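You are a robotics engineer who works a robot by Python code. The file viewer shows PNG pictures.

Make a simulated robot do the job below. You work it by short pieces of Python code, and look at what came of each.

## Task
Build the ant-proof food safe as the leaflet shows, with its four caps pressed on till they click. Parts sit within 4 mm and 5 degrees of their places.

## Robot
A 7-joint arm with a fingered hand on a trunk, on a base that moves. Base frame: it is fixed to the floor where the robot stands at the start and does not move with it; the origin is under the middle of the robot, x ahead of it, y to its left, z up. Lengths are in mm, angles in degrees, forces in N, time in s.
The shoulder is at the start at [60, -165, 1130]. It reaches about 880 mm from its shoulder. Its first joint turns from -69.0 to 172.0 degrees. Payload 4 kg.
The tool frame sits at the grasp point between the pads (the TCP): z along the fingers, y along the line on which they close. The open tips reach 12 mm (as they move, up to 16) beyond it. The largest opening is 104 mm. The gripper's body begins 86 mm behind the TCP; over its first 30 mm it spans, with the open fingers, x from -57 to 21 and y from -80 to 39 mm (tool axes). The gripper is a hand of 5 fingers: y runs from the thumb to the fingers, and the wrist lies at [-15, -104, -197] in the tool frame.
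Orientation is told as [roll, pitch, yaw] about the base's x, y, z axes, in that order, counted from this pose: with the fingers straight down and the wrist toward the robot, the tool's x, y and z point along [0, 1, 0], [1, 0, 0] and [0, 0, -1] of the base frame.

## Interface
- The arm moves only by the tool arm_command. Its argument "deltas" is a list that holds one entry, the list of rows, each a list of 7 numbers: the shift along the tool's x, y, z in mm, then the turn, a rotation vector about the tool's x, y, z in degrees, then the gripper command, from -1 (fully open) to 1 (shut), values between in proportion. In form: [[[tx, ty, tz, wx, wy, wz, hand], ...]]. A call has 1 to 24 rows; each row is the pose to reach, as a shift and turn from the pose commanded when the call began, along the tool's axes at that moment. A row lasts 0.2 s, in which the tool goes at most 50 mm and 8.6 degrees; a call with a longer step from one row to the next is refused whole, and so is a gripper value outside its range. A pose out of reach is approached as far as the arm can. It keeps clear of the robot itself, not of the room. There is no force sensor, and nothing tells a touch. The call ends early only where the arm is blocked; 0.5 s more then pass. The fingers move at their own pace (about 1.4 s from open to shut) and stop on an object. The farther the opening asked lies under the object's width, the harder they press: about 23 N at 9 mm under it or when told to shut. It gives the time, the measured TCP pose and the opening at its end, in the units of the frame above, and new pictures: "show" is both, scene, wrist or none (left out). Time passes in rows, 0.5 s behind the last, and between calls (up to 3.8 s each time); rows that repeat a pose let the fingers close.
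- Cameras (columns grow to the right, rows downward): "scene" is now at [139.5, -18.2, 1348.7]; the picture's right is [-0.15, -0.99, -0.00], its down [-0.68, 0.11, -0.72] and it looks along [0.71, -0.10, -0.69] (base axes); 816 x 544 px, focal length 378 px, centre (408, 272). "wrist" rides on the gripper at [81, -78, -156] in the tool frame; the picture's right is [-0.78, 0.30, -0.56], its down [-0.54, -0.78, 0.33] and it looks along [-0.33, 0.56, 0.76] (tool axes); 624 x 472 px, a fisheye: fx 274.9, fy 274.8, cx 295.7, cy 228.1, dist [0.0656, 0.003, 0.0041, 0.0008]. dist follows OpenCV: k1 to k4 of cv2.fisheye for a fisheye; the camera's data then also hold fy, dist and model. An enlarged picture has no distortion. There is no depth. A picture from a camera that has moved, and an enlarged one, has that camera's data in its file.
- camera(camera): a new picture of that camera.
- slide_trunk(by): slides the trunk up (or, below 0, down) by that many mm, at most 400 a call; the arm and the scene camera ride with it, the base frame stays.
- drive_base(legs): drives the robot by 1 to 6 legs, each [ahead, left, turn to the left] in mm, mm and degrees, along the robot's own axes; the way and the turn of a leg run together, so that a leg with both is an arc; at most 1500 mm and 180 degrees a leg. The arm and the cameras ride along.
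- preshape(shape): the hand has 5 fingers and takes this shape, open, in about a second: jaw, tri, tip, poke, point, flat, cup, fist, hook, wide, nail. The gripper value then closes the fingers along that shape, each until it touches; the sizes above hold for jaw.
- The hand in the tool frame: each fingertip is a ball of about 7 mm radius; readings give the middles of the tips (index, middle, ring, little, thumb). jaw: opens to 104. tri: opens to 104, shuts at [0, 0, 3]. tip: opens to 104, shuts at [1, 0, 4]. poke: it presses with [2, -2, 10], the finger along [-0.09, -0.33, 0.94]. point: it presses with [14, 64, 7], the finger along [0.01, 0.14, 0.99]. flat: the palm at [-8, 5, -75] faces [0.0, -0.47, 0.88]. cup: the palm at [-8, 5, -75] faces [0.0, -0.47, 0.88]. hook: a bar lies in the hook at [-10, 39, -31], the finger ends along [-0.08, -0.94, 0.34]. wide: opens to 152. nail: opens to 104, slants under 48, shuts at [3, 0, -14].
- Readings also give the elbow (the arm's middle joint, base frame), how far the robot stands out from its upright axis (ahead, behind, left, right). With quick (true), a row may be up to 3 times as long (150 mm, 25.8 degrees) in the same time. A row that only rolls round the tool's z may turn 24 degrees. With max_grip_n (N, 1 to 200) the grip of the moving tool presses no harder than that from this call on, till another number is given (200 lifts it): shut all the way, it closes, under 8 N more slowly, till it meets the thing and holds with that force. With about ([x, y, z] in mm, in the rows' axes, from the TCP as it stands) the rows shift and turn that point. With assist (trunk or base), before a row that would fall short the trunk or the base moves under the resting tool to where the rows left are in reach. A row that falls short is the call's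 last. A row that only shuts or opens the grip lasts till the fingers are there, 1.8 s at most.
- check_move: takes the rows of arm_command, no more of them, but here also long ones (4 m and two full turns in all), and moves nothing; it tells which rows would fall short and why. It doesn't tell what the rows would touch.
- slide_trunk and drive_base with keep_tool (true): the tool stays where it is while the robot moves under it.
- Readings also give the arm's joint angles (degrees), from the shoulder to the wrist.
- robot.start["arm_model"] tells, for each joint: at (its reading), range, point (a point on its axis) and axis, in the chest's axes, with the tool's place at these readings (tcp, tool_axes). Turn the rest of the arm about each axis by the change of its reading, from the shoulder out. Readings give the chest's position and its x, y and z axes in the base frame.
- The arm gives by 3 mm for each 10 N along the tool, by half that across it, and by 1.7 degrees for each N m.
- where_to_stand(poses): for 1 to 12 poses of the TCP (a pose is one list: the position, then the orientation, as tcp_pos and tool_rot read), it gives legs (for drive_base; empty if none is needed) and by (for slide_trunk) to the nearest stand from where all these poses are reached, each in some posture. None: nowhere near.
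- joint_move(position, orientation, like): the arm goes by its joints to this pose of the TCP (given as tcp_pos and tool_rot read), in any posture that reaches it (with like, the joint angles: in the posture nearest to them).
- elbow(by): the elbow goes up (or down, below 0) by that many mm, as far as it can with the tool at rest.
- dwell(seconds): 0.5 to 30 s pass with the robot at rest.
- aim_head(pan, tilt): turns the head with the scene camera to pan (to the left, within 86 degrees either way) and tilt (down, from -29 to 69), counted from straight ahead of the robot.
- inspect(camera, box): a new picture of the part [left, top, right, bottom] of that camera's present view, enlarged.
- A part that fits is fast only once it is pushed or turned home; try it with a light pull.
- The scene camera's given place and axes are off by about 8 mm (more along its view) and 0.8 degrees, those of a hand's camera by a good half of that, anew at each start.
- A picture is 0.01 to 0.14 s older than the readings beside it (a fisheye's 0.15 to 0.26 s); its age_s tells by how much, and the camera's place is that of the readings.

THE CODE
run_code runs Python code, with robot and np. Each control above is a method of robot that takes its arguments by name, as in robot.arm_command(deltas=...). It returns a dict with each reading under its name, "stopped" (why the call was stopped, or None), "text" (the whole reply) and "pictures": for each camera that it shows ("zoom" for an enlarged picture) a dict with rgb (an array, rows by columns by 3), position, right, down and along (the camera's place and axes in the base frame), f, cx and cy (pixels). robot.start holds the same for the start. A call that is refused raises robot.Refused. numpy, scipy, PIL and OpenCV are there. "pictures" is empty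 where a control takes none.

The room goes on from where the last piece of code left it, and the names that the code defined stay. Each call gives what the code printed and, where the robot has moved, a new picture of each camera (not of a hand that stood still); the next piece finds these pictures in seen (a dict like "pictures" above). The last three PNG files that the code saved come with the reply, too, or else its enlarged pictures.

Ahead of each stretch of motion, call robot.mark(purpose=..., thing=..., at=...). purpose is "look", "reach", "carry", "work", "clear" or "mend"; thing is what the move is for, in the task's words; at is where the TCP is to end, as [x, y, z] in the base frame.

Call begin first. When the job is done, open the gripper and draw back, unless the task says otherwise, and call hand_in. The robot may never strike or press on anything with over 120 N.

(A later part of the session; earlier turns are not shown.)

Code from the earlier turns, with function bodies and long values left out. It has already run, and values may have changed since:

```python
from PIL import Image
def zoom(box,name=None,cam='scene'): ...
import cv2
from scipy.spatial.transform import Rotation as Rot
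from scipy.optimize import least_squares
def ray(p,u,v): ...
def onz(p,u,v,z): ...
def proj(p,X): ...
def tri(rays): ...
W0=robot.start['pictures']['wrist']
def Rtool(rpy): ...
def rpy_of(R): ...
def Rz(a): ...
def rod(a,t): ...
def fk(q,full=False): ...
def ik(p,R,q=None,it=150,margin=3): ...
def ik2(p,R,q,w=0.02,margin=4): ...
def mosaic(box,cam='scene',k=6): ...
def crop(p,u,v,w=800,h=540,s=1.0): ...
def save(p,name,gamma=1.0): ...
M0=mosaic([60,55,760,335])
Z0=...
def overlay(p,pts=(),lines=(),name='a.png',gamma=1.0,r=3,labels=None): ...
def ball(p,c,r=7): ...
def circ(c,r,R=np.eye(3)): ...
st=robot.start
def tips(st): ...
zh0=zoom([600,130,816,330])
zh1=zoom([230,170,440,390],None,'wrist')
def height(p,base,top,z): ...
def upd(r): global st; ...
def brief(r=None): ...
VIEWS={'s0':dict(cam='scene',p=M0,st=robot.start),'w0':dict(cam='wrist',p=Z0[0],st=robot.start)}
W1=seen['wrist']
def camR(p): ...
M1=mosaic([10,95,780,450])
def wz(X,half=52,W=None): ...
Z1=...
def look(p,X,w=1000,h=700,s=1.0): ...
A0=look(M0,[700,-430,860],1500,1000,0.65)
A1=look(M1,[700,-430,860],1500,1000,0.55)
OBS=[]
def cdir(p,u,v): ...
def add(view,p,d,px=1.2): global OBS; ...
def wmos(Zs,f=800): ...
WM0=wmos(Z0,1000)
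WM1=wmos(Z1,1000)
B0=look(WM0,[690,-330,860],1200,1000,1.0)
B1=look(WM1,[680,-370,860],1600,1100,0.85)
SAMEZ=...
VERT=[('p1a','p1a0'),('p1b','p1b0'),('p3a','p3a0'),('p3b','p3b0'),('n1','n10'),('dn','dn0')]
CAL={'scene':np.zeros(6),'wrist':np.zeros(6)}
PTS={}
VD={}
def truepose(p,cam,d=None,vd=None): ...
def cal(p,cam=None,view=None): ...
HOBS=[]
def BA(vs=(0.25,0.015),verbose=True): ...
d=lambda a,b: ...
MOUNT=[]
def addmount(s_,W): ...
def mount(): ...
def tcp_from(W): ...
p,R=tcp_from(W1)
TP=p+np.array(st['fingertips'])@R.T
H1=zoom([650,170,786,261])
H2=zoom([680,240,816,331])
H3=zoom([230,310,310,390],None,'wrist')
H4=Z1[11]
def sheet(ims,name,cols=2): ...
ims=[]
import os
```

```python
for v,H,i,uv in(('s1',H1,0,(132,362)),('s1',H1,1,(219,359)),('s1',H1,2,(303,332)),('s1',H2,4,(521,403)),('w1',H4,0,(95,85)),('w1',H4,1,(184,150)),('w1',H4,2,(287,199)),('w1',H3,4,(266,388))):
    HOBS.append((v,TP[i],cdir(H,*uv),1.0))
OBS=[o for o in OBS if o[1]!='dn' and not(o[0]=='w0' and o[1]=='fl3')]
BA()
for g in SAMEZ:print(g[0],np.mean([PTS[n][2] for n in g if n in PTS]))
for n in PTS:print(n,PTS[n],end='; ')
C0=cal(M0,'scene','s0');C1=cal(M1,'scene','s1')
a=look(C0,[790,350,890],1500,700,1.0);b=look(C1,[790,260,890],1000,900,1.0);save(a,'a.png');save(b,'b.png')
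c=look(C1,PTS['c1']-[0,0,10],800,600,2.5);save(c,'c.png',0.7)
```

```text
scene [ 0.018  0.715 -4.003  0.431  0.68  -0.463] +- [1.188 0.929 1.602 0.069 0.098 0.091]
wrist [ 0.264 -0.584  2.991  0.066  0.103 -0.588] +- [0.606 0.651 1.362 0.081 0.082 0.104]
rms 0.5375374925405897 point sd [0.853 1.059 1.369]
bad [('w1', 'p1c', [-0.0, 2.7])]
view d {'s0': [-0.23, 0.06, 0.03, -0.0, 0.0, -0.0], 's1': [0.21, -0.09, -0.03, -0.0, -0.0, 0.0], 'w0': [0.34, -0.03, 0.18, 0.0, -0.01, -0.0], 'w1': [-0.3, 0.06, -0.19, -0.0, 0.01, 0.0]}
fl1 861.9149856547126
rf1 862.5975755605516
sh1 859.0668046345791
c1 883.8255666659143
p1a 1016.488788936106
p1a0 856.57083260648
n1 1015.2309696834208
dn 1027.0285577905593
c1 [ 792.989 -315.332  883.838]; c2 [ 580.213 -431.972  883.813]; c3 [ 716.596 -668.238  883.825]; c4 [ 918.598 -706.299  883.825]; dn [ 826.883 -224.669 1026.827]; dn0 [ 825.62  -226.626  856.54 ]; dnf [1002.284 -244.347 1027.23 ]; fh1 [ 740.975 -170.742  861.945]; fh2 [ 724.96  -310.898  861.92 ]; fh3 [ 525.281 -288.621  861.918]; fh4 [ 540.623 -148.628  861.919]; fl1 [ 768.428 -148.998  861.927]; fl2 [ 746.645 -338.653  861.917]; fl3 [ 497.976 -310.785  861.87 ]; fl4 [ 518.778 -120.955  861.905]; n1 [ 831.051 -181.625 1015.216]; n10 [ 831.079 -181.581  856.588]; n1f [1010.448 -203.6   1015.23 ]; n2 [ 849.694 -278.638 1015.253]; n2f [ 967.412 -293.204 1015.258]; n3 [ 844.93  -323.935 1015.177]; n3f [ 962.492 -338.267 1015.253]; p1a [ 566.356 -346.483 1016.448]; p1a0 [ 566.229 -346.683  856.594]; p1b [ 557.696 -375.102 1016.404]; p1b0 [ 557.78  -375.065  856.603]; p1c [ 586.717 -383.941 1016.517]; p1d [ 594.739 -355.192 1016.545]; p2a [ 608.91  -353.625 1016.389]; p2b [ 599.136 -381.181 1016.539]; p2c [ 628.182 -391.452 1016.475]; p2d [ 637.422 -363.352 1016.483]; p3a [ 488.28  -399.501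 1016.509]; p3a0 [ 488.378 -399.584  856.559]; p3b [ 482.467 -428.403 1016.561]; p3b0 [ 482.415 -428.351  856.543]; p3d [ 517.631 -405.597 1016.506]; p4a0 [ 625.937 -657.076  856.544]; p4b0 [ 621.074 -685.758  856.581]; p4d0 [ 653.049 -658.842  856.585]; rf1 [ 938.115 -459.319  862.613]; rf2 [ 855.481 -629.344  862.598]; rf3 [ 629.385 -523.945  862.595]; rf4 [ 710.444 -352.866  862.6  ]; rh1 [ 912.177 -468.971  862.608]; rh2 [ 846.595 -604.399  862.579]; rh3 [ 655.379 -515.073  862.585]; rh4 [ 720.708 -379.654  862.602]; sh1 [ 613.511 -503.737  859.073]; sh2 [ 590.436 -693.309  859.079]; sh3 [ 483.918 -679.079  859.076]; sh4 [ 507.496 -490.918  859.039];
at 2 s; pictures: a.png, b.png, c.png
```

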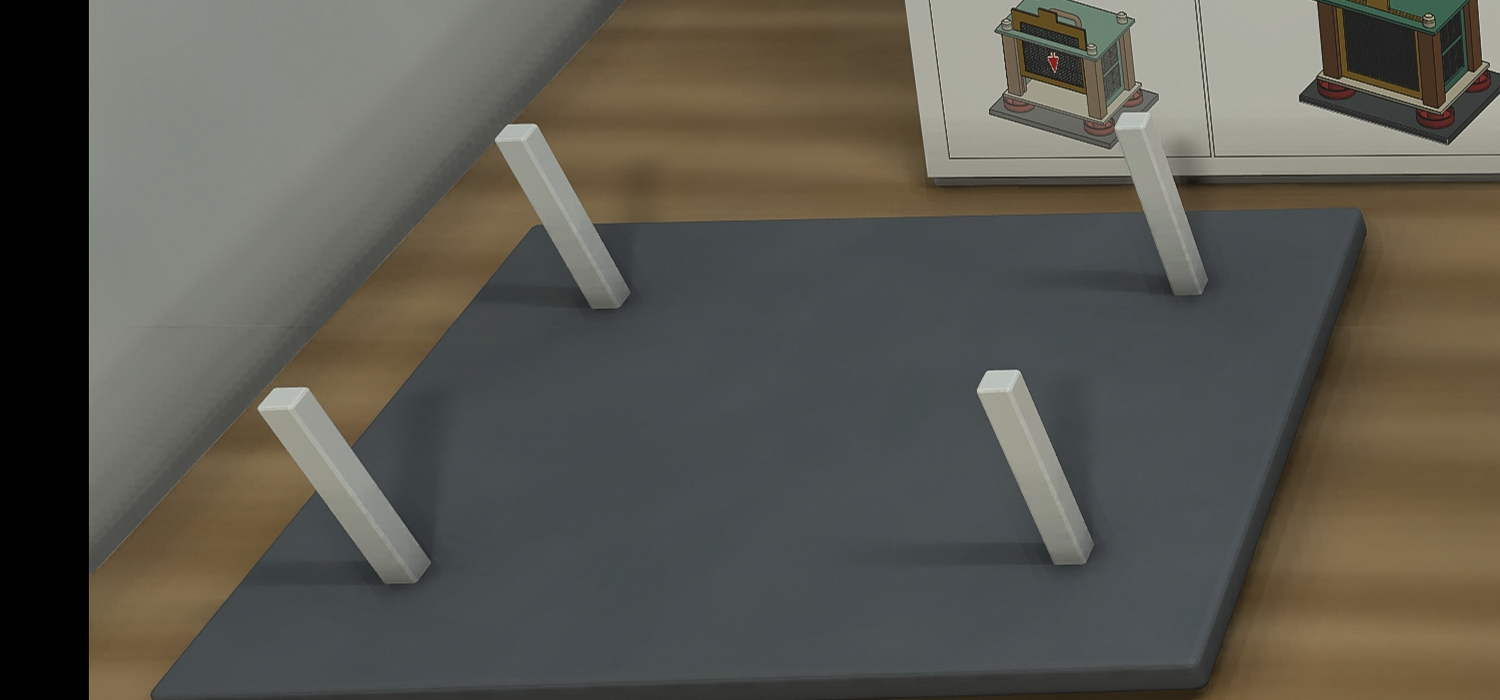

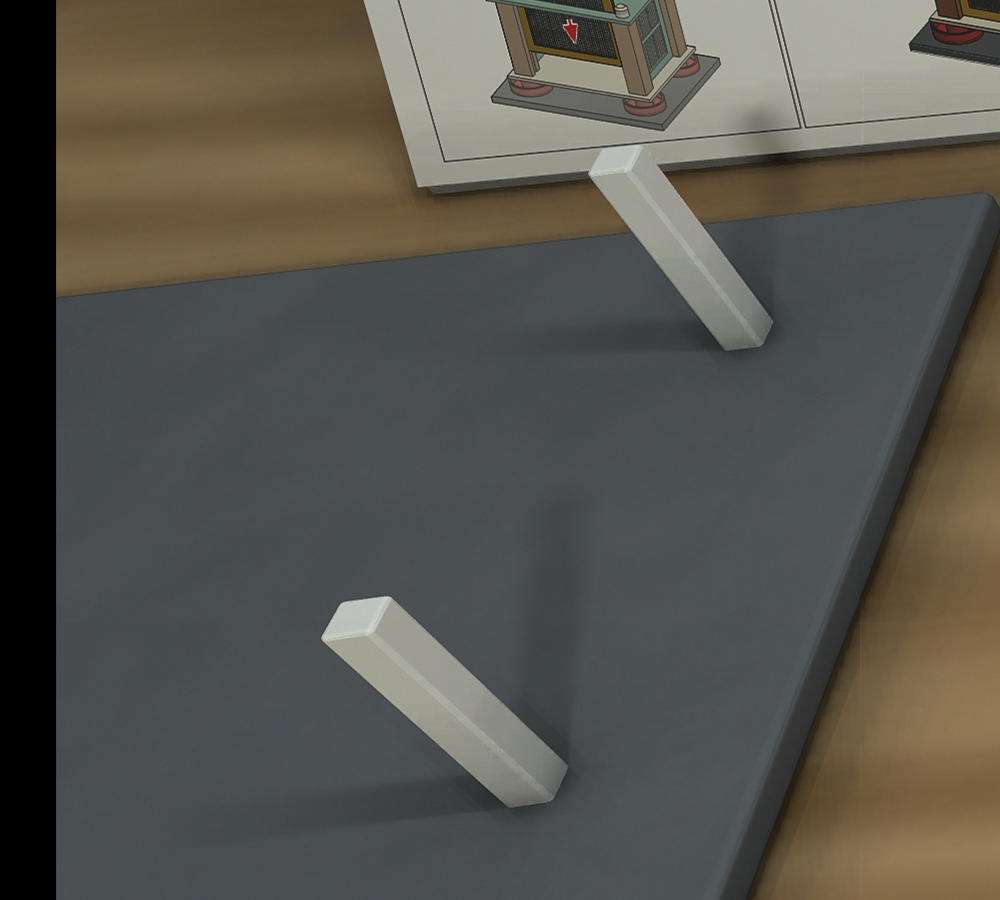

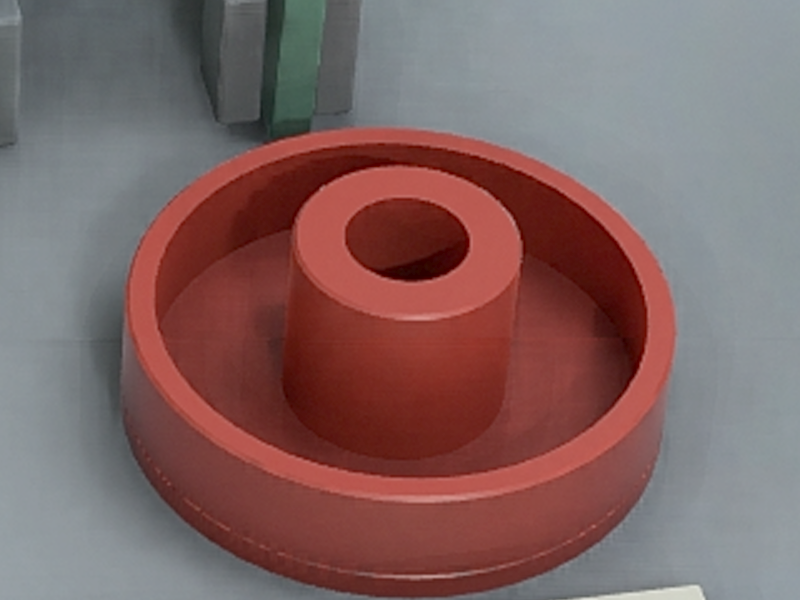

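```python
from scipy.ndimage import map_coordinates
add('s0',a,dict(qFL=(284,398),qFR=(999,380),qBL=(517,132),qBR=(1133,121),lf1=(948,158),lf2=(1210,156)))
add('s1',b,dict(qFR=(356,617),qBR=(616,159),lf1=(445,161),lf2=(800,128)))
SAMEZ.append(['qFL','qFR','qBL','qBR'])
def seg(a,b,n=None,m=0.08):
    a=np.array(a,float);b=np.array(b,float);n=n or int(np.clip(np.linalg.norm(b-a)/2.5,4,24))
    return a+np.outer(np.linspace(m,1-m,n),b-a)
def arc(c,r,a0=0,a1=360,n=48,R=np.eye(3)):
    t=np.radians(np.linspace(a0,a1,n));return np.array(c,float)+r*(np.outer(np.cos(t),R[:,0])+np.outer(np.sin(t),R[:,1]))
def efit(model,x0,pics,prior=None,ks=(10,6,3,2.5),name=None,mask=None,thr=2.0,gamma=0.7,verbose=True,pad=30,size=700):
    """model(x,p)-> list of curves; pics calibrated"""
    x=np.array(x0,float);x00=x.copy()
    prior=np.full(len(x),50.) if prior is None else np.array(prior,float)
    ims=[cv2.GaussianBlur((255*(p['rgb']/255.)**0.7).astype(np.float32),(0,0),1.0) for p in pics]
    for k in ks:
        ms=[]
        for ip,(p,im) in enumerate(zip(pics,ims)):
            cs=model(x,p);UV=[proj(p,c) for c in cs]
            T=np.concatenate([np.gradient(u,axis=0) for u in UV]);uv=np.concatenate(UV)
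            T/=np.linalg.norm(T,axis=1)[:,None]+1e-9;N=np.c_[-T[:,1],T[:,0]]
            s=np.arange(-k-1,k+1.01,0.25);prof=0
            for tt in(-2,0,2):
                P=uv[:,None]+s[None,:,None]*N[:,None]+tt*T[:,None]
                prof=prof+np.stack([map_coordinates(im[...,c],[P[...,1],P[...,0]],order=1,mode='nearest') for c in range(3)],-1)/3
            g=np.linalg.norm(prof[:,4:]-prof[:,:-4],axis=-1);ss=s[2:-2]
            loc=np.zeros_like(g,bool);loc[:,1:-1]=(g[:,1:-1]>=g[:,2:])&(g[:,1:-1]>=g[:,:-2])
            sc=np.sqrt(g)*loc*np.exp(-0.5*(ss/k)**2);j=sc.argmax(1);i=np.arange(len(j))
            H,Wd=im.shape[:2]
            ok=(g[i,j]>thr)&(sc[i,j]>0)&(uv[:,0]>k+2)&(uv[:,0]<Wd-k-3)&(uv[:,1]>k+2)&(uv[:,1]<H-k-3)
            if mask is not None: ok&=mask(x,p,np.concatenate(cs),ip)
            ms.append((uv+ss[j][:,None]*N,N,ok))
        def f(x):
            out=[((proj(p,np.concatenate(model(x,p)))-m)*N).sum(1)[ok] for p,(m,N,ok) in zip(pics,ms)]
            return np.concatenate(out)
        c=max(k/4,0.7)
        for _ in range(3):
            r=f(x);w=1/np.sqrt(1+(r/c)**2)**2
            sol=least_squares(lambda x:np.r_[f(x)*np.sqrt(w)/2,(x-x00)/prior],x,x_scale='jac',max_nfev=8);x=sol.x
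    r=f(x);sd=np.sqrt(np.diag(np.linalg.inv(sol.jac.T@sol.jac)))
    if verbose:print('fit',x.round(2),'sd',sd.round(2),'n',[int(m[2].sum()) for m in ms],'med',np.median(np.abs(r)).round(2),'in',(np.abs(r)<1.5).mean().round(2))
    if name: draw(model,x,pics,name,gamma,pad,size)
    return x
def draw(model,x,pics,name,gamma=0.7,pad=30,size=700):
    out=[]
    for p in pics:
        cs=model(x,p);uv=proj(p,np.concatenate(cs));H,Wd=p['rgb'].shape[:2]
        lo=np.clip(uv.min(0),0,[Wd,H])-pad;hi=np.clip(uv.max(0),0,[Wd,H])+pad;s=min(size/(hi-lo).max(),3)
        q=crop(p,*((lo+hi)/2),int((hi-lo)[0]*s),int((hi-lo)[1]*s),s)
        a=np.ascontiguousarray((255*(q['rgb']/255.)**gamma).astype(np.uint8))
        for u,v in proj(q,np.concatenate(cs)):
            if abs(u)<1e4 and abs(v)<1e4:cv2.circle(a,(int(u*16),int(v*16)),18,(0,255,255),-1,cv2.LINE_AA,4)
        out.append(a)
    sheet(out,name,min(len(out),2))
def cupdim(x,p):
    cx,cy,zt,rb,rh,hr,ro,ri=x
    return [arc([cx,cy,zt],rb),arc([cx,cy,zt],rh,n=30),arc([cx,cy,hr],ro),arc([cx,cy,hr],ri)]
CW1=cal(WM1,'wrist','w1');CW0=cal(WM0,'wrist','w0')
xc=efit(cupdim,[*PTS['c1'],12.5,6.8,872.5,30,27],[C0,C1,CW1],name='a.png',ks=(6,4,2.5,2),size=500)
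BA(verbose=False);print(PTS['qFR'],PTS['qBR'])
C0=cal(M0,'scene','s0');a=look(C0,[790,350,890],1500,700,1.0) if False else a
for n in('qFL','qFR','qBL','qBR'):
    o=[o for o in OBS if o[0]=='s0' and o[1]==n][0];oo,R=truepose(M0,'scene',vd=VD['s0']);d_=R@o[2];print(n,oo+d_*(PTS['qFR'][2]-oo[2])/d_[2])
print(height(a,(1086,564),(1014,391),868))
```

```text
fit [ 792.69 -315.39  883.95   14.08    7.59  873.18   30.55   26.3 ] sd [0.19 0.08 0.18 0.08 0.11 0.19 0.08 0.17] n [145, 148, 144] med 0.27 in 0.96
[701.409 238.816 934.96 ] [841.245 225.263 934.929]
qFL [720.959 438.636 934.96 ]
qFR [701.386 238.654 934.96 ]
qBL [860.99  425.083 934.96 ]
qBR [840.598 225.091 934.96 ]
(array([693.557, 233.49 , 868.   ]), np.float64(68.05473099877952), np.float64(0.439501317644649))
at 2 s; pictures: a.png
```

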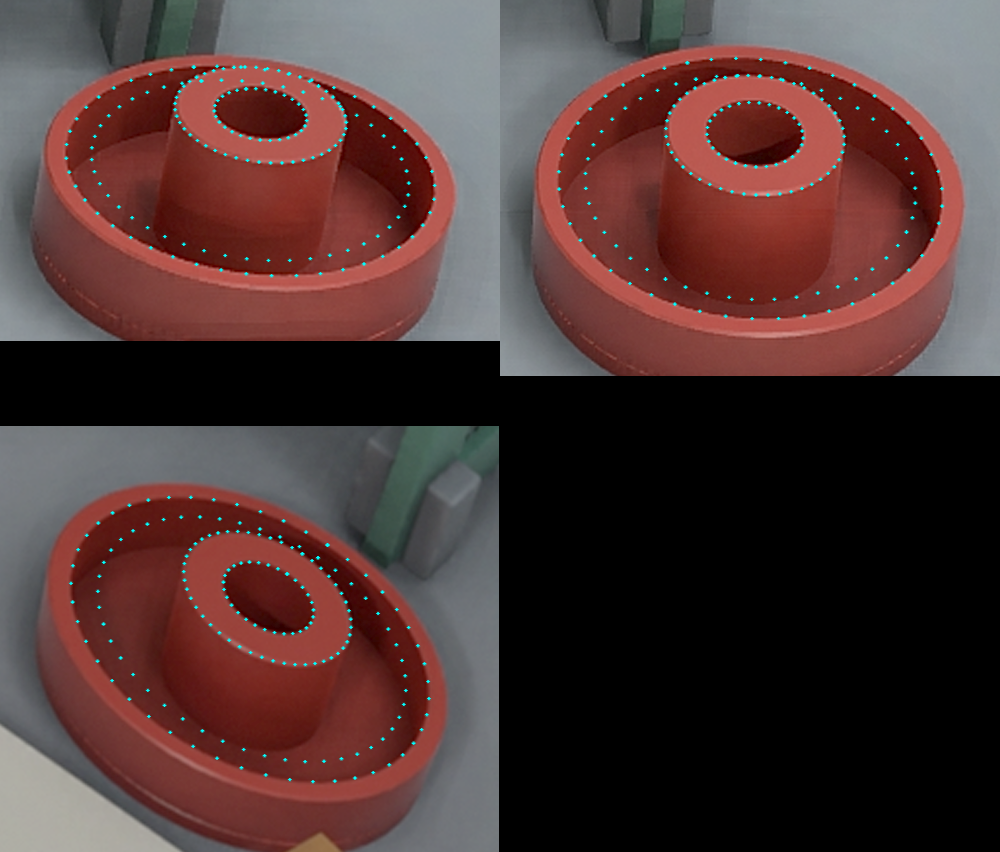

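```python
from scipy.spatial.transform import Slerp
CUR={}
def gval(gap): return float(np.clip(1-2*gap/104.,-1,1))
def sense(r=None):
    """exact pose from the wrist camera's given pose"""
    pics=(r or {}).get('pictures',{})
    W=pics.get('wrist') or robot.camera(camera='wrist')['pictures']['wrist']
    if r is not None and 'tcp_pos' in r: addmount(r,W)
    CUR['W']=W
    if 'scene' in pics:CUR['S']=pics['scene']
    CUR['p'],CUR['R']=tcp_from(W)
def plan(wps,vmax=44.,acc=16.,blend=40.,wmax=8.0):
    """wps: (pos,R or None,gap or None[,speed]); returns rows of (pos,R,gap)"""
    P=[CUR['p']];Rs=[CUR['R']];G=[CUR['gap']];V=[]
    for w in wps:
        P.append(np.array(w[0],float));R=w[1] if len(w)>1 else None
        Rs.append(Rs[-1] if R is None else (Rtool(R) if np.ndim(R)==1 else R))
        G.append(G[-1] if len(w)<3 or w[2] is None else w[2]);V.append(w[3] if len(w)>3 else vmax)
    n=len(P)-1;k=vmax/wmax
    L=[max(np.linalg.norm(P[i+1]-P[i]),k*np.degrees(Rot.from_matrix(Rs[i+1]@Rs[i].T).magnitude()),1e-3) for i in range(n)]
    S=np.r_[0,np.cumsum(L)];s=np.linspace(0,S[-1],2000);P=np.array(P)
    pos=np.stack([np.interp(s,S,P[:,j]) for j in range(3)],1)
    for i in range(1,n):
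        b=min(blend,L[i-1]/2,L[i]/2);m=np.abs(s-S[i])<b;t=((s[m]-S[i]+b)/(2*b))[:,None]
        A=P[i]+(P[i-1]-P[i])*b/L[i-1];B=P[i]+(P[i+1]-P[i])*b/L[i]
        pos[m]=(1-t)**2*A+2*t*(1-t)*P[i]+t**2*B
    v=np.array(V)[np.clip(np.searchsorted(S,s)-1,0,n-1)].astype(float);ds=s[1]
    v[0]=min(v[0],acc/3);v[-1]=min(v[-1],acc/5)
    for i in range(1,len(s)):v[i]=min(v[i],np.sqrt(v[i-1]**2+2*acc*ds))
    for i in range(len(s)-2,-1,-1):v[i]=min(v[i],np.sqrt(v[i+1]**2+2*acc*0.7*ds))
    T=np.r_[0,np.cumsum(ds/((v[1:]+v[:-1])/2))];N=max(int(np.ceil(T[-1])),1)
    sr=np.interp(np.linspace(0,T[-1],N+1)[1:],T,s);sl=Slerp(S,Rot.from_matrix(np.array(Rs)))
    return [(np.array([np.interp(x,s,pos[:,j]) for j in range(3)]),sl(min(x,S[-1])).as_matrix(),float(np.interp(x,S,G))) for x in sr]
def torows(path,p0,R0_):
    return [[*map(float,R0_.T@(p-p0)),*map(float,Rot.from_matrix(R0_.T@R).as_rotvec(degrees=True)),gval(g)] for p,R,g in path]
def run(path,quiet=False,**kw):
    p0,R0_=CUR['p'],CUR['R']
    for i in range(0,len(path),24):
        part=path[i:i+24];last=i+24>=len(path)
        r=upd(robot.arm_command(deltas=[torows(part,p0,R0_)],show='both' if last else 'none',**kw));p0,R0_=part[-1][:2];CUR['gap']=part[-1][2]
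        if r['stopped']:print('STOPPED',r['stopped']);print(r['text']);break
    sense(r)
    if not quiet:
        print('rows',len(path),'t',r['time'],'at',CUR['p'].round(2),rpy_of(CUR['R']).round(2),'err',(CUR['p']-path[-1][0]).round(2),Rot.from_matrix(CUR['R']@path[-1][1].T).as_rotvec(degrees=True).round(2),'gap',r['finger_gap'],'q',r['joint angles'])
        extra=[l for l in r['text'].split('\n') if l.split(':')[0] not in r]
        if extra:print(extra)
    return r
def go(*wps,vmax=44.,acc=16.,blend=40.,hold=0,**kw):
    path=plan(wps,vmax,acc,blend);return run(path+[path[-1]]*hold,**kw)
def check(*wps,**kw):
    path=plan(wps,**kw);n=len(path)
    if n>24:path=[path[i] for i in np.linspace(0,n-1,24).round().astype(int)]
    r=robot.check_move(deltas=[torows(path,CUR['p'],CUR['R'])]);print(n,'rows:',r['text'][:700])
def grip(gap,n=1,**kw):
    return run([(CUR['p'],CUR['R'],gap)]*n,**kw)
CUR['gap']=104;sense()
CUP=[xc[:2],PTS['c2'][:2],PTS['c3'][:2],PTS['c4'][:2]]
check(([*CUP[0],1065],[0,0,-35],38))
check(([*CUP[0],1065],[0,0,-35],38),([*CUP[0],882],))
```

```text
11 rows: every row is in reach
fingertips at the last pose, as now bent (base frame): [[843.0, -343.0, 1062.0], [834.0, -357.0, 1061.0], [824.0, -371.0, 1065.0], [814.0, -382.0, 1084.0], [743.0, -281.0, 1063.0]]
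15 rows: would fall short: row 14, 15 (row 14: joint 1, 2 at its end (1 is at the shoulder); short by 20.0 mm and 0.0 degrees; another posture of the arm reaches the last pose; with assist the robot looks for a place from which the rows are in reach)
fingertips at the last pose, as now bent (base frame): [[843.0, -343.0, 879.0], [834.0, -358.0, 878.0], [824.0, -372.0, 882.0], [814.0, -383.0, 901.0], [743.0, -281.0, 880.0]]
at 2 s; pictures: scene, wrist
```

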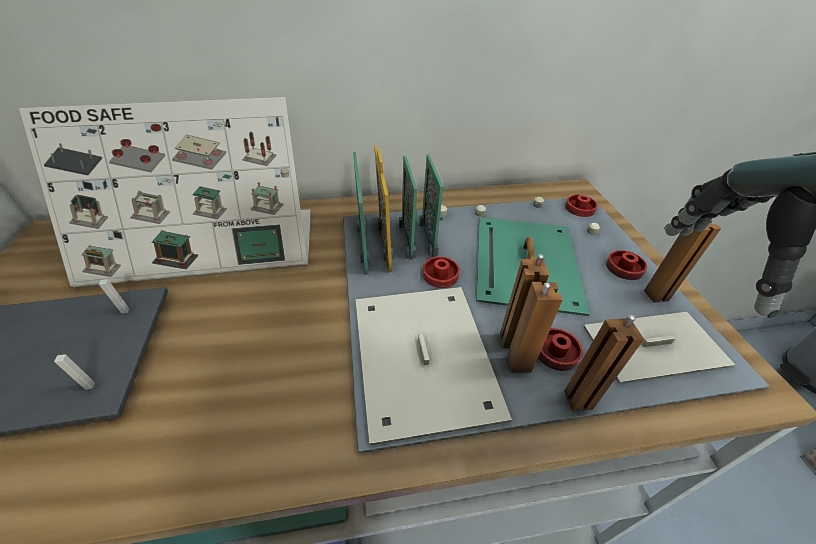

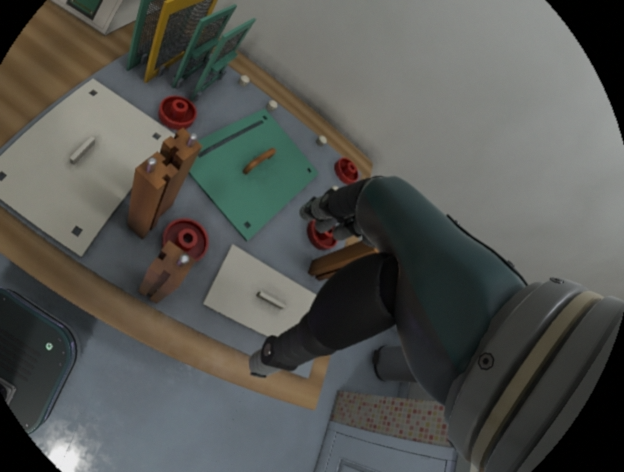

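```python
def chest(s_=None):
    s_=s_ or st;return np.array(s_['chest position']),np.array(s_['chest axes']).T
def ikw(p,rpy,q=None,ch=None):
    o,C=ch or chest();R=Rtool(rpy) if np.ndim(rpy)==1 else rpy
    return ik2(C.T@(np.array(p,float)-o),C.T@R,st['joint angles'] if q is None else q)
qg,e,a_,el=ikw([*CUP[0],1095],[0,0,-35],[100,40,-100,100,60,-85,100]);print(qg,e,a_)
print(ikw([*CUP[0],882],[0,0,-35],qg))
o,C=chest()
for t in np.linspace(0,1,11):
    p,R,pts,ax=fk(np.array(st['joint angles'])*(1-t)+qg*t,True);print((o+C@p).round(0),rpy_of(C@R).round(0),'elbow',(o+C@pts[3]).round(0),'wrist',(o+C@pts[5]).round(0))
```

```text
[115.032  37.273 -99.452  87.266  73.527 -87.896  75.633] 0.0037096893636624924 0.00266391272386429
(array([ 84.328,  40.402, -90.671,  93.452,  48.453, -81.283,  85.178]), np.float64(0.003318703407078809), np.float64(0.002153911717765071), array([ 330.113, -366.071,  -25.618]))
[ 498. -485. 1103.] [-0.  0. -7.] elbow [  74. -511. 1286.] wrist [ 393. -487. 1301.]
[ 514. -498. 1085.] [  8.   0. -12.] elbow [  86. -539. 1238.] wrist [ 403. -518. 1278.]
[ 539. -500. 1064.] [ 16.   2. -16.] elbow [ 112. -562. 1195.] wrist [ 426. -538. 1254.]
[ 570. -490. 1045.] [ 21.   5. -18.] elbow [ 149. -577. 1160.] wrist [ 460. -544. 1232.]
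[ 605. -471. 1029.] [ 24.   8. -19.] elbow [ 195. -585. 1136.] wrist [ 501. -535. 1217.]
[ 642. -444. 1020.] [ 24.  12. -19.] elbow [ 246. -585. 1125.] wrist [ 547. -512. 1211.]
[ 678. -414. 1018.] [ 23.  14. -20.] elbow [ 299. -577. 1128.] wrist [ 591. -477. 1214.]
[ 712. -383. 1023.] [ 18.  14. -22.] elbow [ 349. -560. 1143.] wrist [ 631. -432. 1226.]
[ 742. -355. 1037.] [ 12.  13. -26.] elbow [ 392. -536. 1170.] wrist [ 663. -380. 1245.]
[ 769. -333. 1060.] [  6.   8. -30.] elbow [ 427. -505. 1206.] wrist [ 685. -324. 1267.]
[ 793. -315. 1095.] [  0.  -0. -35.] elbow [ 451. -467. 1247.] wrist [ 698. -268. 1292.]
at 2 s; pictures: none, as the robot has not moved
```

```python
def ikq(p,rpy,q1,q):
    o,C=chest();R=C.T@Rtool(rpy);p=C.T@(np.array(p,float)-o)
    def f(x):
        pp,RR=fk(np.r_[q1,x]);return np.r_[pp-p,200*Rot.from_matrix(RR@R.T).as_rotvec()]
    s=least_squares(f,q[1:]);return np.r_[q1,s.x],np.abs(s.fun).max()
for tgt,yaw in (([*CUP[0],1095],-35),([*CUP[0],1130],-35),([700,-330,1120],-20),([640,-400,1130],-15)):
  for q1 in(70,85,100,115,130):
    q,e=ikq(tgt,[0,0,yaw],q1,qg)
    ps=np.array([o+C@fk(np.array(st['joint angles'])*(1-t)+q*t)[0] for t in np.linspace(0,1,21)])
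    print(np.round(tgt),q.round(0),round(e,1),'low',ps[ps[:,2].argmin()].round(0))
```

```text
[ 793. -315. 1095.] [  70.   13.  -21.   87.    8. -122.   37.] 0.0 low [ 726. -490. 1071.]
[ 793. -315. 1095.] [  85.   31.  -53.   87.   44. -111.   61.] 0.0 low [ 678. -474. 1037.]
[ 793. -315. 1095.] [ 100.   37.  -77.   87.   61. -100.   71.] 0.0 low [ 673. -449. 1026.]
[ 793. -315. 1095.] [115.  37. -99.  87.  74. -88.  76.] 0.0 low [ 678. -414. 1018.]
[ 793. -315. 1095.] [ 130.   33. -123.   87.   87.  -74.   78.] 0.0 low [ 688. -361. 1010.]
[ 793. -315. 1130.] [  70.   -6.   -0.   87.  -25. -120.   13.] 5.0 low [ 498. -485. 1103.]
[ 793. -315. 1130.] [  85.   26.  -45.   84.   37. -116.   55.] 0.0 low [ 669. -498. 1060.]
[ 793. -315. 1130.] [ 100.   34.  -71.   84.   59. -104.   67.] 0.0 low [ 660. -472. 1044.]
[ 793. -315. 1130.] [115.  36. -94.  84.  73. -92.  72.] 0.0 low [ 663. -440. 1034.]
[ 793. -315. 1130.] [ 130.   33. -118.   84.   88.  -79.   74.] 0.0 low [ 674. -392. 1026.]
[ 700 -330 1120] [  70.   29.  -23.  107.   37. -128.   40.] 0.0 low [ 595. -482. 1071.]
[ 700 -330 1120] [  85.   45.  -49.  107.   60. -111.   56.] 0.0 low [ 589. -464. 1059.]
[ 700 -330 1120] [ 100.   52.  -69.  107.   70. -100.   62.] 0.0 low [ 587. -455. 1055.]
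[ 700 -330 1120] [115.  53. -89. 107.  77. -91.  64.] 0.0 low [ 591. -441. 1051.]
[ 700 -330 1120] [ 130.   52. -108.  107.   83.  -81.   66.] 0.0 low [ 600. -419. 1047.]
[ 640 -400 1130] [  70.   50.  -22.  113.   60. -119.   40.] 0.0 low [ 547. -481. 1086.]
[ 640 -400 1130] [  85.   63.  -46.  113.   72. -105.   47.] 0.0 low [ 546. -479. 1079.]
[ 640 -400 1130] [100.  67. -65. 113.  77. -97.  49.] 0.0 low [ 552. -473. 1073.]
[ 640 -400 1130] [115.  69. -83. 113.  81. -91.  50.] 0.0 low [ 554. -468. 1067.]
[ 640 -400 1130] [ 130.   68. -101.  113.   85.  -85.   51.] 0.0 low [ 560. -457. 1062.]
at 2 s; pictures: none, as the robot has not moved
```

```python
q,e=ikq([650,-390,1130],[0,0,-18],100,qg)
robot.mark(purpose='reach',thing='first red cup',at=[*map(float,CUP[0]),1060])
upd(robot.preshape(shape='tri'));print(st['fingertips'],st['finger_gap'])
r=upd(robot.joint_move(position=[650,-390,1130],orientation=[0,0,-18],like=[float(x) for x in q]));brief();sense(r)
check(([*CUP[0],1060],[0,0,-35],38),([*CUP[0],882],))
go(([*CUP[0],1060],[0,0,-35],38));print(st['text'])
```

```text
[[8.0, 57.6, 2.6], [-8.6, 59.4, 4.3], [-25.3, -7.9, -49.9], [-36.6, -9.4, -55.9], [-0.3, -58.6, 1.9]] 102.1
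t 6.3 tcp [649.5, -389.7, 1129.0] [-0.1, 0.0, -18.0] gap 102.1 q [84.7, 58.6, -45.3, 112.8, 68.6, -108.7, 50.9] base [183.1, -72.9, -7.2] chest [183.5, -76.4, 1130.1] stopped None
11 rows: every row is in reach
fingertips at the last pose, as now bent (base frame): [[845.0, -342.0, 880.0], [836.0, -357.0, 879.0], [772.0, -332.0, 937.0], [765.0, -341.0, 943.0], [743.0, -281.0, 880.0]]
rows 7 t 8.2 at [ 793.19 -315.16 1060.57] [  0.21  -0.1  -35.03] err [0.5  0.24 0.57] [ 0.12 -0.21 -0.03] gap 37.6 q [86.3, 35.5, -62.8, 90.9, 48.8, -104.8, 68.2]
time: 8.2
tcp_pos: [792.1, -314.6, 1060.7]
tool_rot: [0.2, -0.2, -35.0]
finger_gap: 37.6
shape: tri
fingertips: [[9.1, 24.9, 4.5], [-9.4, 26.5, 4.3], [-24.9, -7.2, -55.7], [-36.5, -7.9, -61.4], [0.2, -26.0, 2.7]]
joint angles: [86.3, 35.5, -62.8, 90.9, 48.8, -104.8, 68.2]
elbow: [481.0, -462.1, 1126.6]
joints allow a turn about the tool's z of: [90.0, -140.0]
trunk travel left (down, up): [-626.0, 284.0]
robot x, y, heading: [183.1, -72.9, -7.2]
stands out: [693.0, 240.0, 240.0, 430.0]
chest position: [184.2, -75.7, 1133.7]
chest axes: [[0.9918, -0.1276, -0.0031], [0.1276, 0.9918, 0.0024], [0.0027, -0.0028, 1.0]]
head pan, tilt: [-8.5, 43.7]
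at 8 s; pictures: scene, wrist
```

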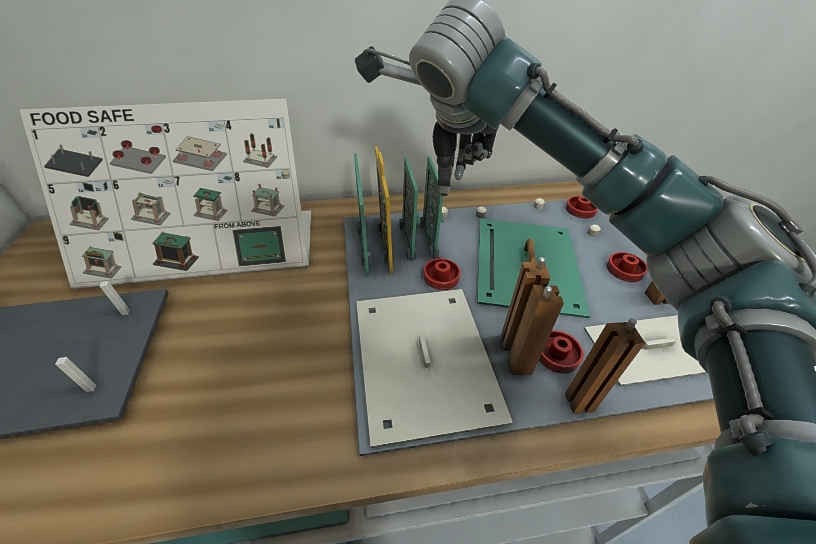

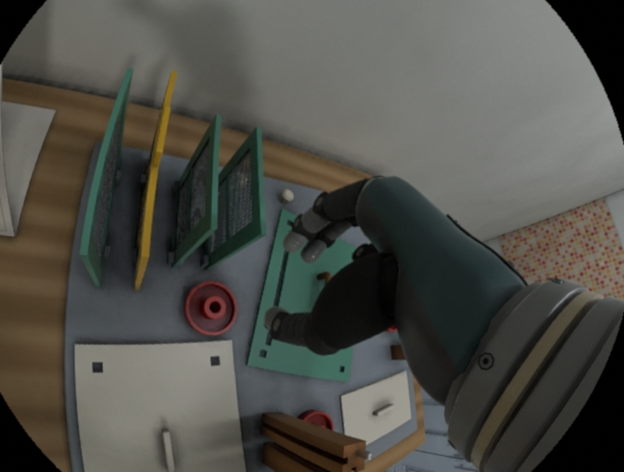

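```python
W2=seen['wrist'];S2=seen['scene']
Z2=[zoom(b,None,'wrist') for b in ([50,300,154,404],[150,270,254,374],[230,290,334,394],[320,330,424,434],[60,190,164,294],[160,170,264,274],[250,160,354,264],[100,60,204,164],[180,90,284,194],[250,368,354,472])]
WM2=wmos(Z2,900);VIEWS['w2']=dict(cam='wrist',p=Z2[0],st=st)
B2=look(cal(WM2,'wrist'),[790,-340,860],1500,1400,0.9);save(B2,'a.png',0.7)
zs2=zoom([340,0,560,200],'b.png');VIEWS['s2']=dict(cam='scene',p=zs2,st=st);P2=(CUR['p'].copy(),CUR['R'].copy())
```

```text
at 8 s; pictures: a.png, b.png
```

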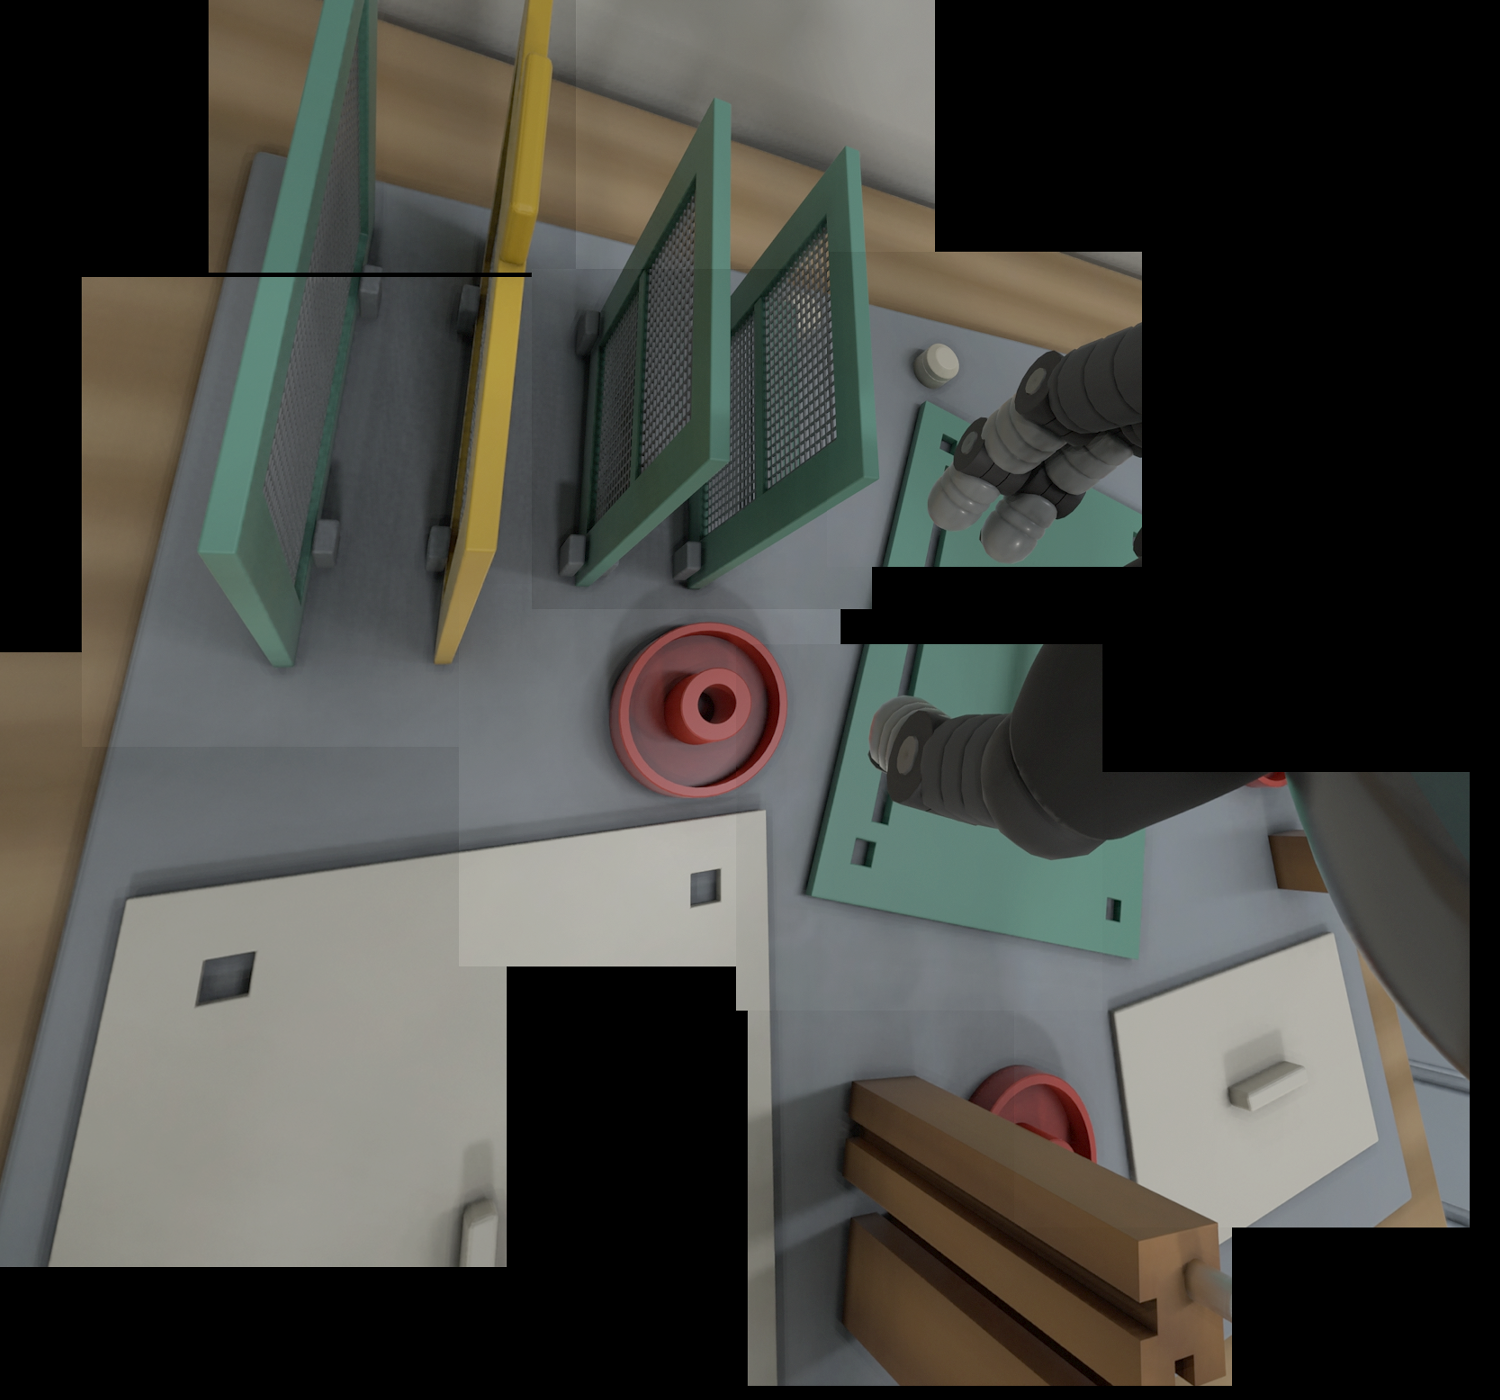

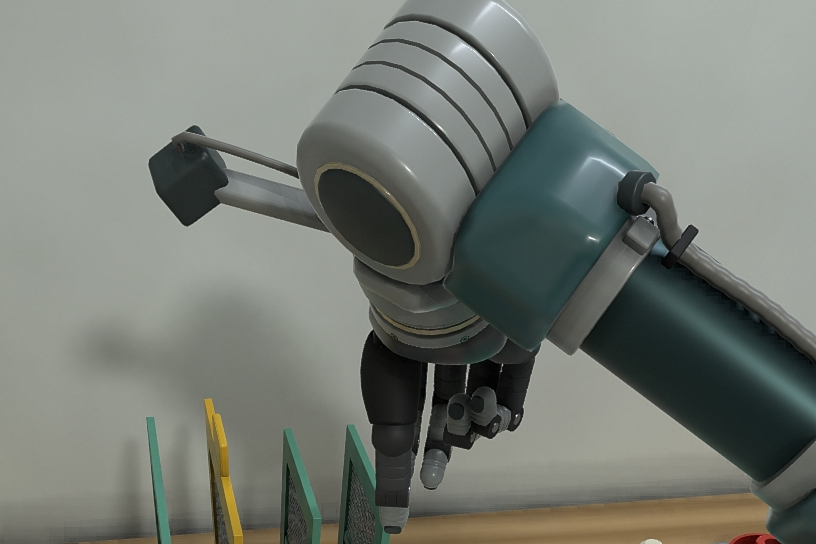

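```python
add('w2',B2,dict(fl1=(126,899),fl2=(766,810),fh1=(226,979),fh2=(705,888),c1=(716,704),rf1=(927,402),rf4=(812,893),rf3=(1138,959),rh4=(863,853),rh3=(1114,910),sh1=(1115,1013),sh2=(1333,933),sh3=(1378,1139),
  n1=(218,554),n10=(282,666),dn0=(443,663),n2=(720,460),n2f=(723,102),n3=(871,479),n3f=(853,149),p2d=(1139,1241),p2c=(1217,1223)))
TP2=P2[0]+np.array(st['fingertips'])@P2[1].T
HOBS+= [('w2',TP2[0],cdir(B2,953,505),1.0),('w2',TP2[1],cdir(B2,1007,536),1.0),('s2',TP2[1],cdir(zs2,432,474),1.5),('s2',TP2[4],cdir(zs2,394,515),1.5)]
BA()
for g in SAMEZ:print(g[0],np.mean([PTS[n][2] for n in g if n in PTS]).round(2),end=' ')
print(d('fh1','fh2'),d('fh2','fh3'),d('fh3','fh4'),d('fh4','fh1'),d('fl1','fl2'),d('fl2','fl3'),d('rh1','rh2'),d('rh2','rh3'))
print(PTS['c1'],PTS['n3'],PTS['n2'],PTS['qFR'])
def totool(X,P=None):
    p,R=P or (CUR['p'],CUR['R']);return (np.array(X)-p)@R
# index knuckle axles seen by the wrist camera, placed in the finger's plane x~16
Bc=cal(dict(B2,cal=False,**{k:Z2[0][k] for k in('position','right','down','along')}),'wrist','w2')
def inplane(p,u,v,ax,val):
    o,d_=ray(p,u,v);o=totool(o);d_=d_@CUR['R'];return o+d_*(val-o[ax])/d_[ax]
print('DIP',inplane(Bc,968,443,0,16),'PIP',inplane(Bc,1036,380,0,17),'thumb IP',inplane(Bc,907,755,0,10))
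Wc=cal(W2,'wrist');print('MCP back',inplane(Wc,375,177,0,12),inplane(Wc,400,177,0,12),inplane(Wc,440,215,0,12))
zc=cal(zs2,'scene');o=cal(W2,'wrist')['position'];print(proj(zc,o),np.linalg.norm(o-zc['position'])/zc['f'])
o,C=chest();p,R,pts,ax=fk(st['joint angles'],True);print(proj(zc,o+pts@C.T),np.linalg.norm(o+pts@C.T-zc['position'],axis=1)/zc['f'])
```

```text
scene [ 1.294  0.798 -2.417  0.434  0.765 -0.471] +- [0.987 0.754 1.265 0.054 0.068 0.063]
wrist [-0.356 -0.249  2.778  0.02   0.188 -0.64 ] +- [0.478 0.588 1.128 0.055 0.058 0.063]
rms 0.5816433950225938 point sd [0.662 0.755 0.85 ]
bad [('w1', 'p1c', [0.0, 2.9])]
view d {'s0': [0.07, -0.02, 0.09, -0.0, -0.01, -0.0], 's1': [-0.03, 0.05, -0.03, 0.0, 0.0, 0.0], 's2': [-0.04, -0.02, -0.05, 0.0, 0.0, -0.0], 'w0': [0.83, -0.35, 0.28, -0.0, -0.01, -0.01], 'w1': [-0.46, 0.18, -0.13, 0.0, 0.01, 0.0], 'w2': [0.05, 0.13, -0.12, -0.0, 0.0, 0.01]}
fl1 863.84 rf1 865.14 sh1 862.39 c1 886.28 p1a 1017.83 p1a0 859.0 n1 1016.97 dn 1027.71 qFL 935.28 139.97194979148006 199.6684057521678 139.9732337319673 200.10442992694632 190.01622761480638 248.90287876806954 149.50010120253143 209.53817923276054
[ 789.296 -316.024  886.298] [ 839.597 -324.261 1017.003] [ 845.222 -279.694 1017.006] [700.311 235.243 935.297]
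DIP [16.    36.622 -5.97 ] PIP [ 17.     43.385 -30.644] thumb IP [ 10.    -39.01  -18.481]
MCP back [ 12.     42.184 -75.186] [ 12.     29.751 -93.639] [  12.      -5.345 -114.885]
[210.811 217.198] 0.4752033531627606
[[1120.079 2760.866]
 [1689.215 2549.457]
 [1411.151 1528.882]
 [1152.643  718.295]
 [ 910.389  511.872]
 [ 414.346  142.673]
 [ 424.039  244.315]] [0.238 0.267 0.296 0.44  0.417 0.41  0.451]
at 8 s; pictures: none, as the robot has not moved
```

```python
OBS=[o for o in OBS if not(o[0]=='w1' and o[1]=='p1c')]
BA(vs=(0.4,0.02))
ZM=np.mean([PTS[n][2] for n in SAMEZ[5] if n in PTS]);print('mat',ZM,PTS['c1'])
def hand_spheres(g):
    h=g/2;S=[]
    for x,e in((9,0),(-9,3)):
        S+=[(x,h+6,4,7),(x,h+17.5,-6,7.5),(x,(h+17.5+g/4+34+e)/2,-18,8),(x,g/4+34+e,-31,8.5),(x,g/8+34+e,-50,9),(x+2,30,-70,13)]
    S+=[(-27,25,-30,9),(-27,5,-38,8),(-40,17,-38,9),(-40,0,-45,8),(-28,28,-68,12),(-45,18,-72,13),(-25,-7,-56,7),(-36,-8,-61,7)]
    S+=[(0,-h-7,3,8),(0,-h-20+max(0,g-40)*0.25,-18,10),(0,-46-g/12,-45,12),(0,-45,-70,19)]
    for x in(3,-18,-39):
        S+=[(x,15,-88,18),(x,-10,-98,18),(x,-35,-104,18),(x,-60,-112,19)]
    S+=[(-15,-62,-140,43),(-15,-80,-165,42),(-15,-104,-197,58),(84,-84,-164,22),(55,-84,-166,11),(35,-84,-166,11)]
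    return np.array(S,float)
def rect(names):
    P=np.array([PTS[n][:2] for n in names]);return P
OBST={}
def setbox(n,c,yaw,sx,sy,z0,z1):OBST[n]=(np.array([c[0],c[1],(z0+z1)/2]),Rz(yaw),np.array([sx/2,sy/2,(z1-z0)/2]))
def ang(a,b):v=PTS[b]-PTS[a];return np.degrees(np.arctan2(v[1],v[0]))
def init_obst():
    POST={}
    POST[1]=((PTS['p1b']+PTS['p1d'])/2,ang('p1a','p1d'));POST[2]=((PTS['p2b']+PTS['p2d'])/2,ang('p2a','p2d'));POST[3]=((PTS['p3b']+PTS['p3d'])/2,ang('p3a','p3d'));POST[4]=((PTS['p4b0']+PTS['p4d0'])/2,ang('p4a0','p4d0'))
    for k,(c,y) in POST.items():setbox('post%d'%k,c,y,30,30,ZM,ZM+176);print(k,c,y)
    for n,a_,b_,h in(('back','n1','n1f',158),('door','dn0','dnf',170),('side1','n2','n2f',158),('side2','n3','n3f',158)):
        c=(PTS[a_]+PTS[b_])/2;L=np.linalg.norm((PTS[a_]-PTS[b_])[:2]);setbox(n,c,ang(a_,b_),L,6,ZM,ZM+h);print(n,c,ang(a_,b_),L)
    setbox('tab',OBST['door'][0],-7,50,6,ZM+170,ZM+192)
    return POST
POST=init_obst()
def clearance(p,R,g,q=None,ch=None,skip=(),n=4):
    R=Rtool(R) if np.ndim(R)==1 else R
    S=hand_spheres(g);Cn=np.array(p)+S[:,:3]@R.T;rr=S[:,3];lab=['h%s'%np.round(s[:3]).astype(int).tolist() for s in S]
    if q is not None:
        o,C=ch or chest();pts=o+fk(q,True)[2]@C.T
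        t=np.linspace(0,1,11);Cn=np.r_[Cn,pts[3]+np.outer(t,pts[5]-pts[3]),pts[1]+np.outer(t,pts[3]-pts[1])];rr=np.r_[rr,[62,58,55,52,48,40,38,40,46,48,50],np.full(11,60)];lab+=['fore%d'%i for i in range(11)]+['upper']*11
    out=[]
    for k,(c,Rb,h) in OBST.items():
        if k in skip:continue
        D=np.linalg.norm(np.maximum(np.abs((Cn-c)@Rb)-h,0),axis=1)-rr;i=D.argmin();out.append((round(float(D[i]),1),k,lab[i]))
    return sorted(out)[:n]
TILT=-2.3
for yaw in(-40,-48,-55):print(yaw,clearance([*PTS['c1'][:2],ZM+26],[0,TILT,yaw],35),clearance([*PTS['c1'][:2],ZM+86],[0,TILT,yaw],35,n=1))
robot.mark(purpose='reach',thing='first red cup',at=[*map(float,PTS['c1'][:2]),float(ZM+26)])
r=upd(robot.slide_trunk(by=130,keep_tool=True));brief();sense(r);print(st['elbow'],CUR['p'])
check(([*PTS['c1'][:2],ZM+26],[0,TILT,-48],35))
```

```text
scene [ 1.822  0.6   -1.914  0.42   0.743 -0.465] +- [1.124 0.838 1.321 0.06  0.079 0.073]
wrist [-0.104 -0.37   3.199  0.005  0.158 -0.655] +- [0.534 0.637 1.154 0.064 0.063 0.074]
rms 0.548727464009724 point sd [0.67  0.791 0.905]
bad []
view d {'s0': [0.12, -0.06, 0.16, -0.0, -0.01, -0.0], 's1': [-0.03, 0.09, -0.03, 0.0, 0.0, 0.01], 's2': [-0.09, -0.02, -0.12, 0.0, 0.0, -0.0], 'w0': [1.12, -0.45, 0.34, 0.0, -0.01, -0.02], 'w1': [-0.42, 0.27, -0.11, 0.01, 0.0, 0.0], 'w2': [-0.02, 0.21, -0.22, -0.0, 0.01, 0.01]}
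mat 859.0059466187043 [ 789.268 -316.163  886.281]
1 [ 574.616 -365.488 1017.763] -16.99210316049985
2 [ 616.367 -372.508 1017.781] -18.70954187574452
3 [ 498.994 -417.006 1017.805] -11.718672997516787
4 [ 634.887 -670.852  859.018] -3.7747923410150364
back [ 915.655 -194.421 1016.803] -6.955722933695359 178.85773163204877
door [ 909.328 -236.977  943.744] -5.720377335242638 175.97144801047727
side1 [ 904.101 -287.273 1016.847] -7.124199540092824 118.71222060067056
side2 [ 898.631 -331.799 1016.855] -7.116137458699629 119.00563138993817
-40 [(6.5, 'side2', 'h[9, 43, -31]'), (37.6, 'side1', 'h[11, 30, -70]'), (37.9, 'door', 'h[84, -84, -164]'), (38.2, 'back', 'h[84, -84, -164]')] [(6.5, 'side2', 'h[9, 43, -31]')]
-48 [(10.6, 'side2', 'h[11, 30, -70]'), (23.9, 'back', 'h[84, -84, -164]'), (25.8, 'door', 'h[84, -84, -164]'), (41.6, 'side1', 'h[11, 30, -70]')] [(10.6, 'side2', 'h[11, 30, -70]')]
-55 [(12.8, 'side2', 'h[11, 30, -70]'), (13.8, 'back', 'h[84, -84, -164]'), (16.9, 'door', 'h[84, -84, -164]'), (44.0, 'side1', 'h[3, 15, -88]')] [(12.8, 'side2', 'h[11, 30, -70]')]
t 10.6 tcp [792.6, -314.3, 1059.5] [0.2, 0.1, -35.1] gap 37.7 q [75.0, 38.6, -69.1, 94.9, 42.4, -94.0, 75.3] base [183.1, -72.9, -7.2] chest [185.1, -77.5, 1259.9] stopped None
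[460.0, -473.8, 1195.0] [ 793.984 -314.163 1058.484]
7 rows: every row is in reach
fingertips at the last pose, as now bent (base frame): [[813.0, -331.0, 884.0], [799.0, -343.0, 884.0], [764.0, -327.0, 942.0], [755.0, -334.0, 948.0], [771.0, -298.0, 883.0]]
at 11 s; pictures: scene, wrist
```

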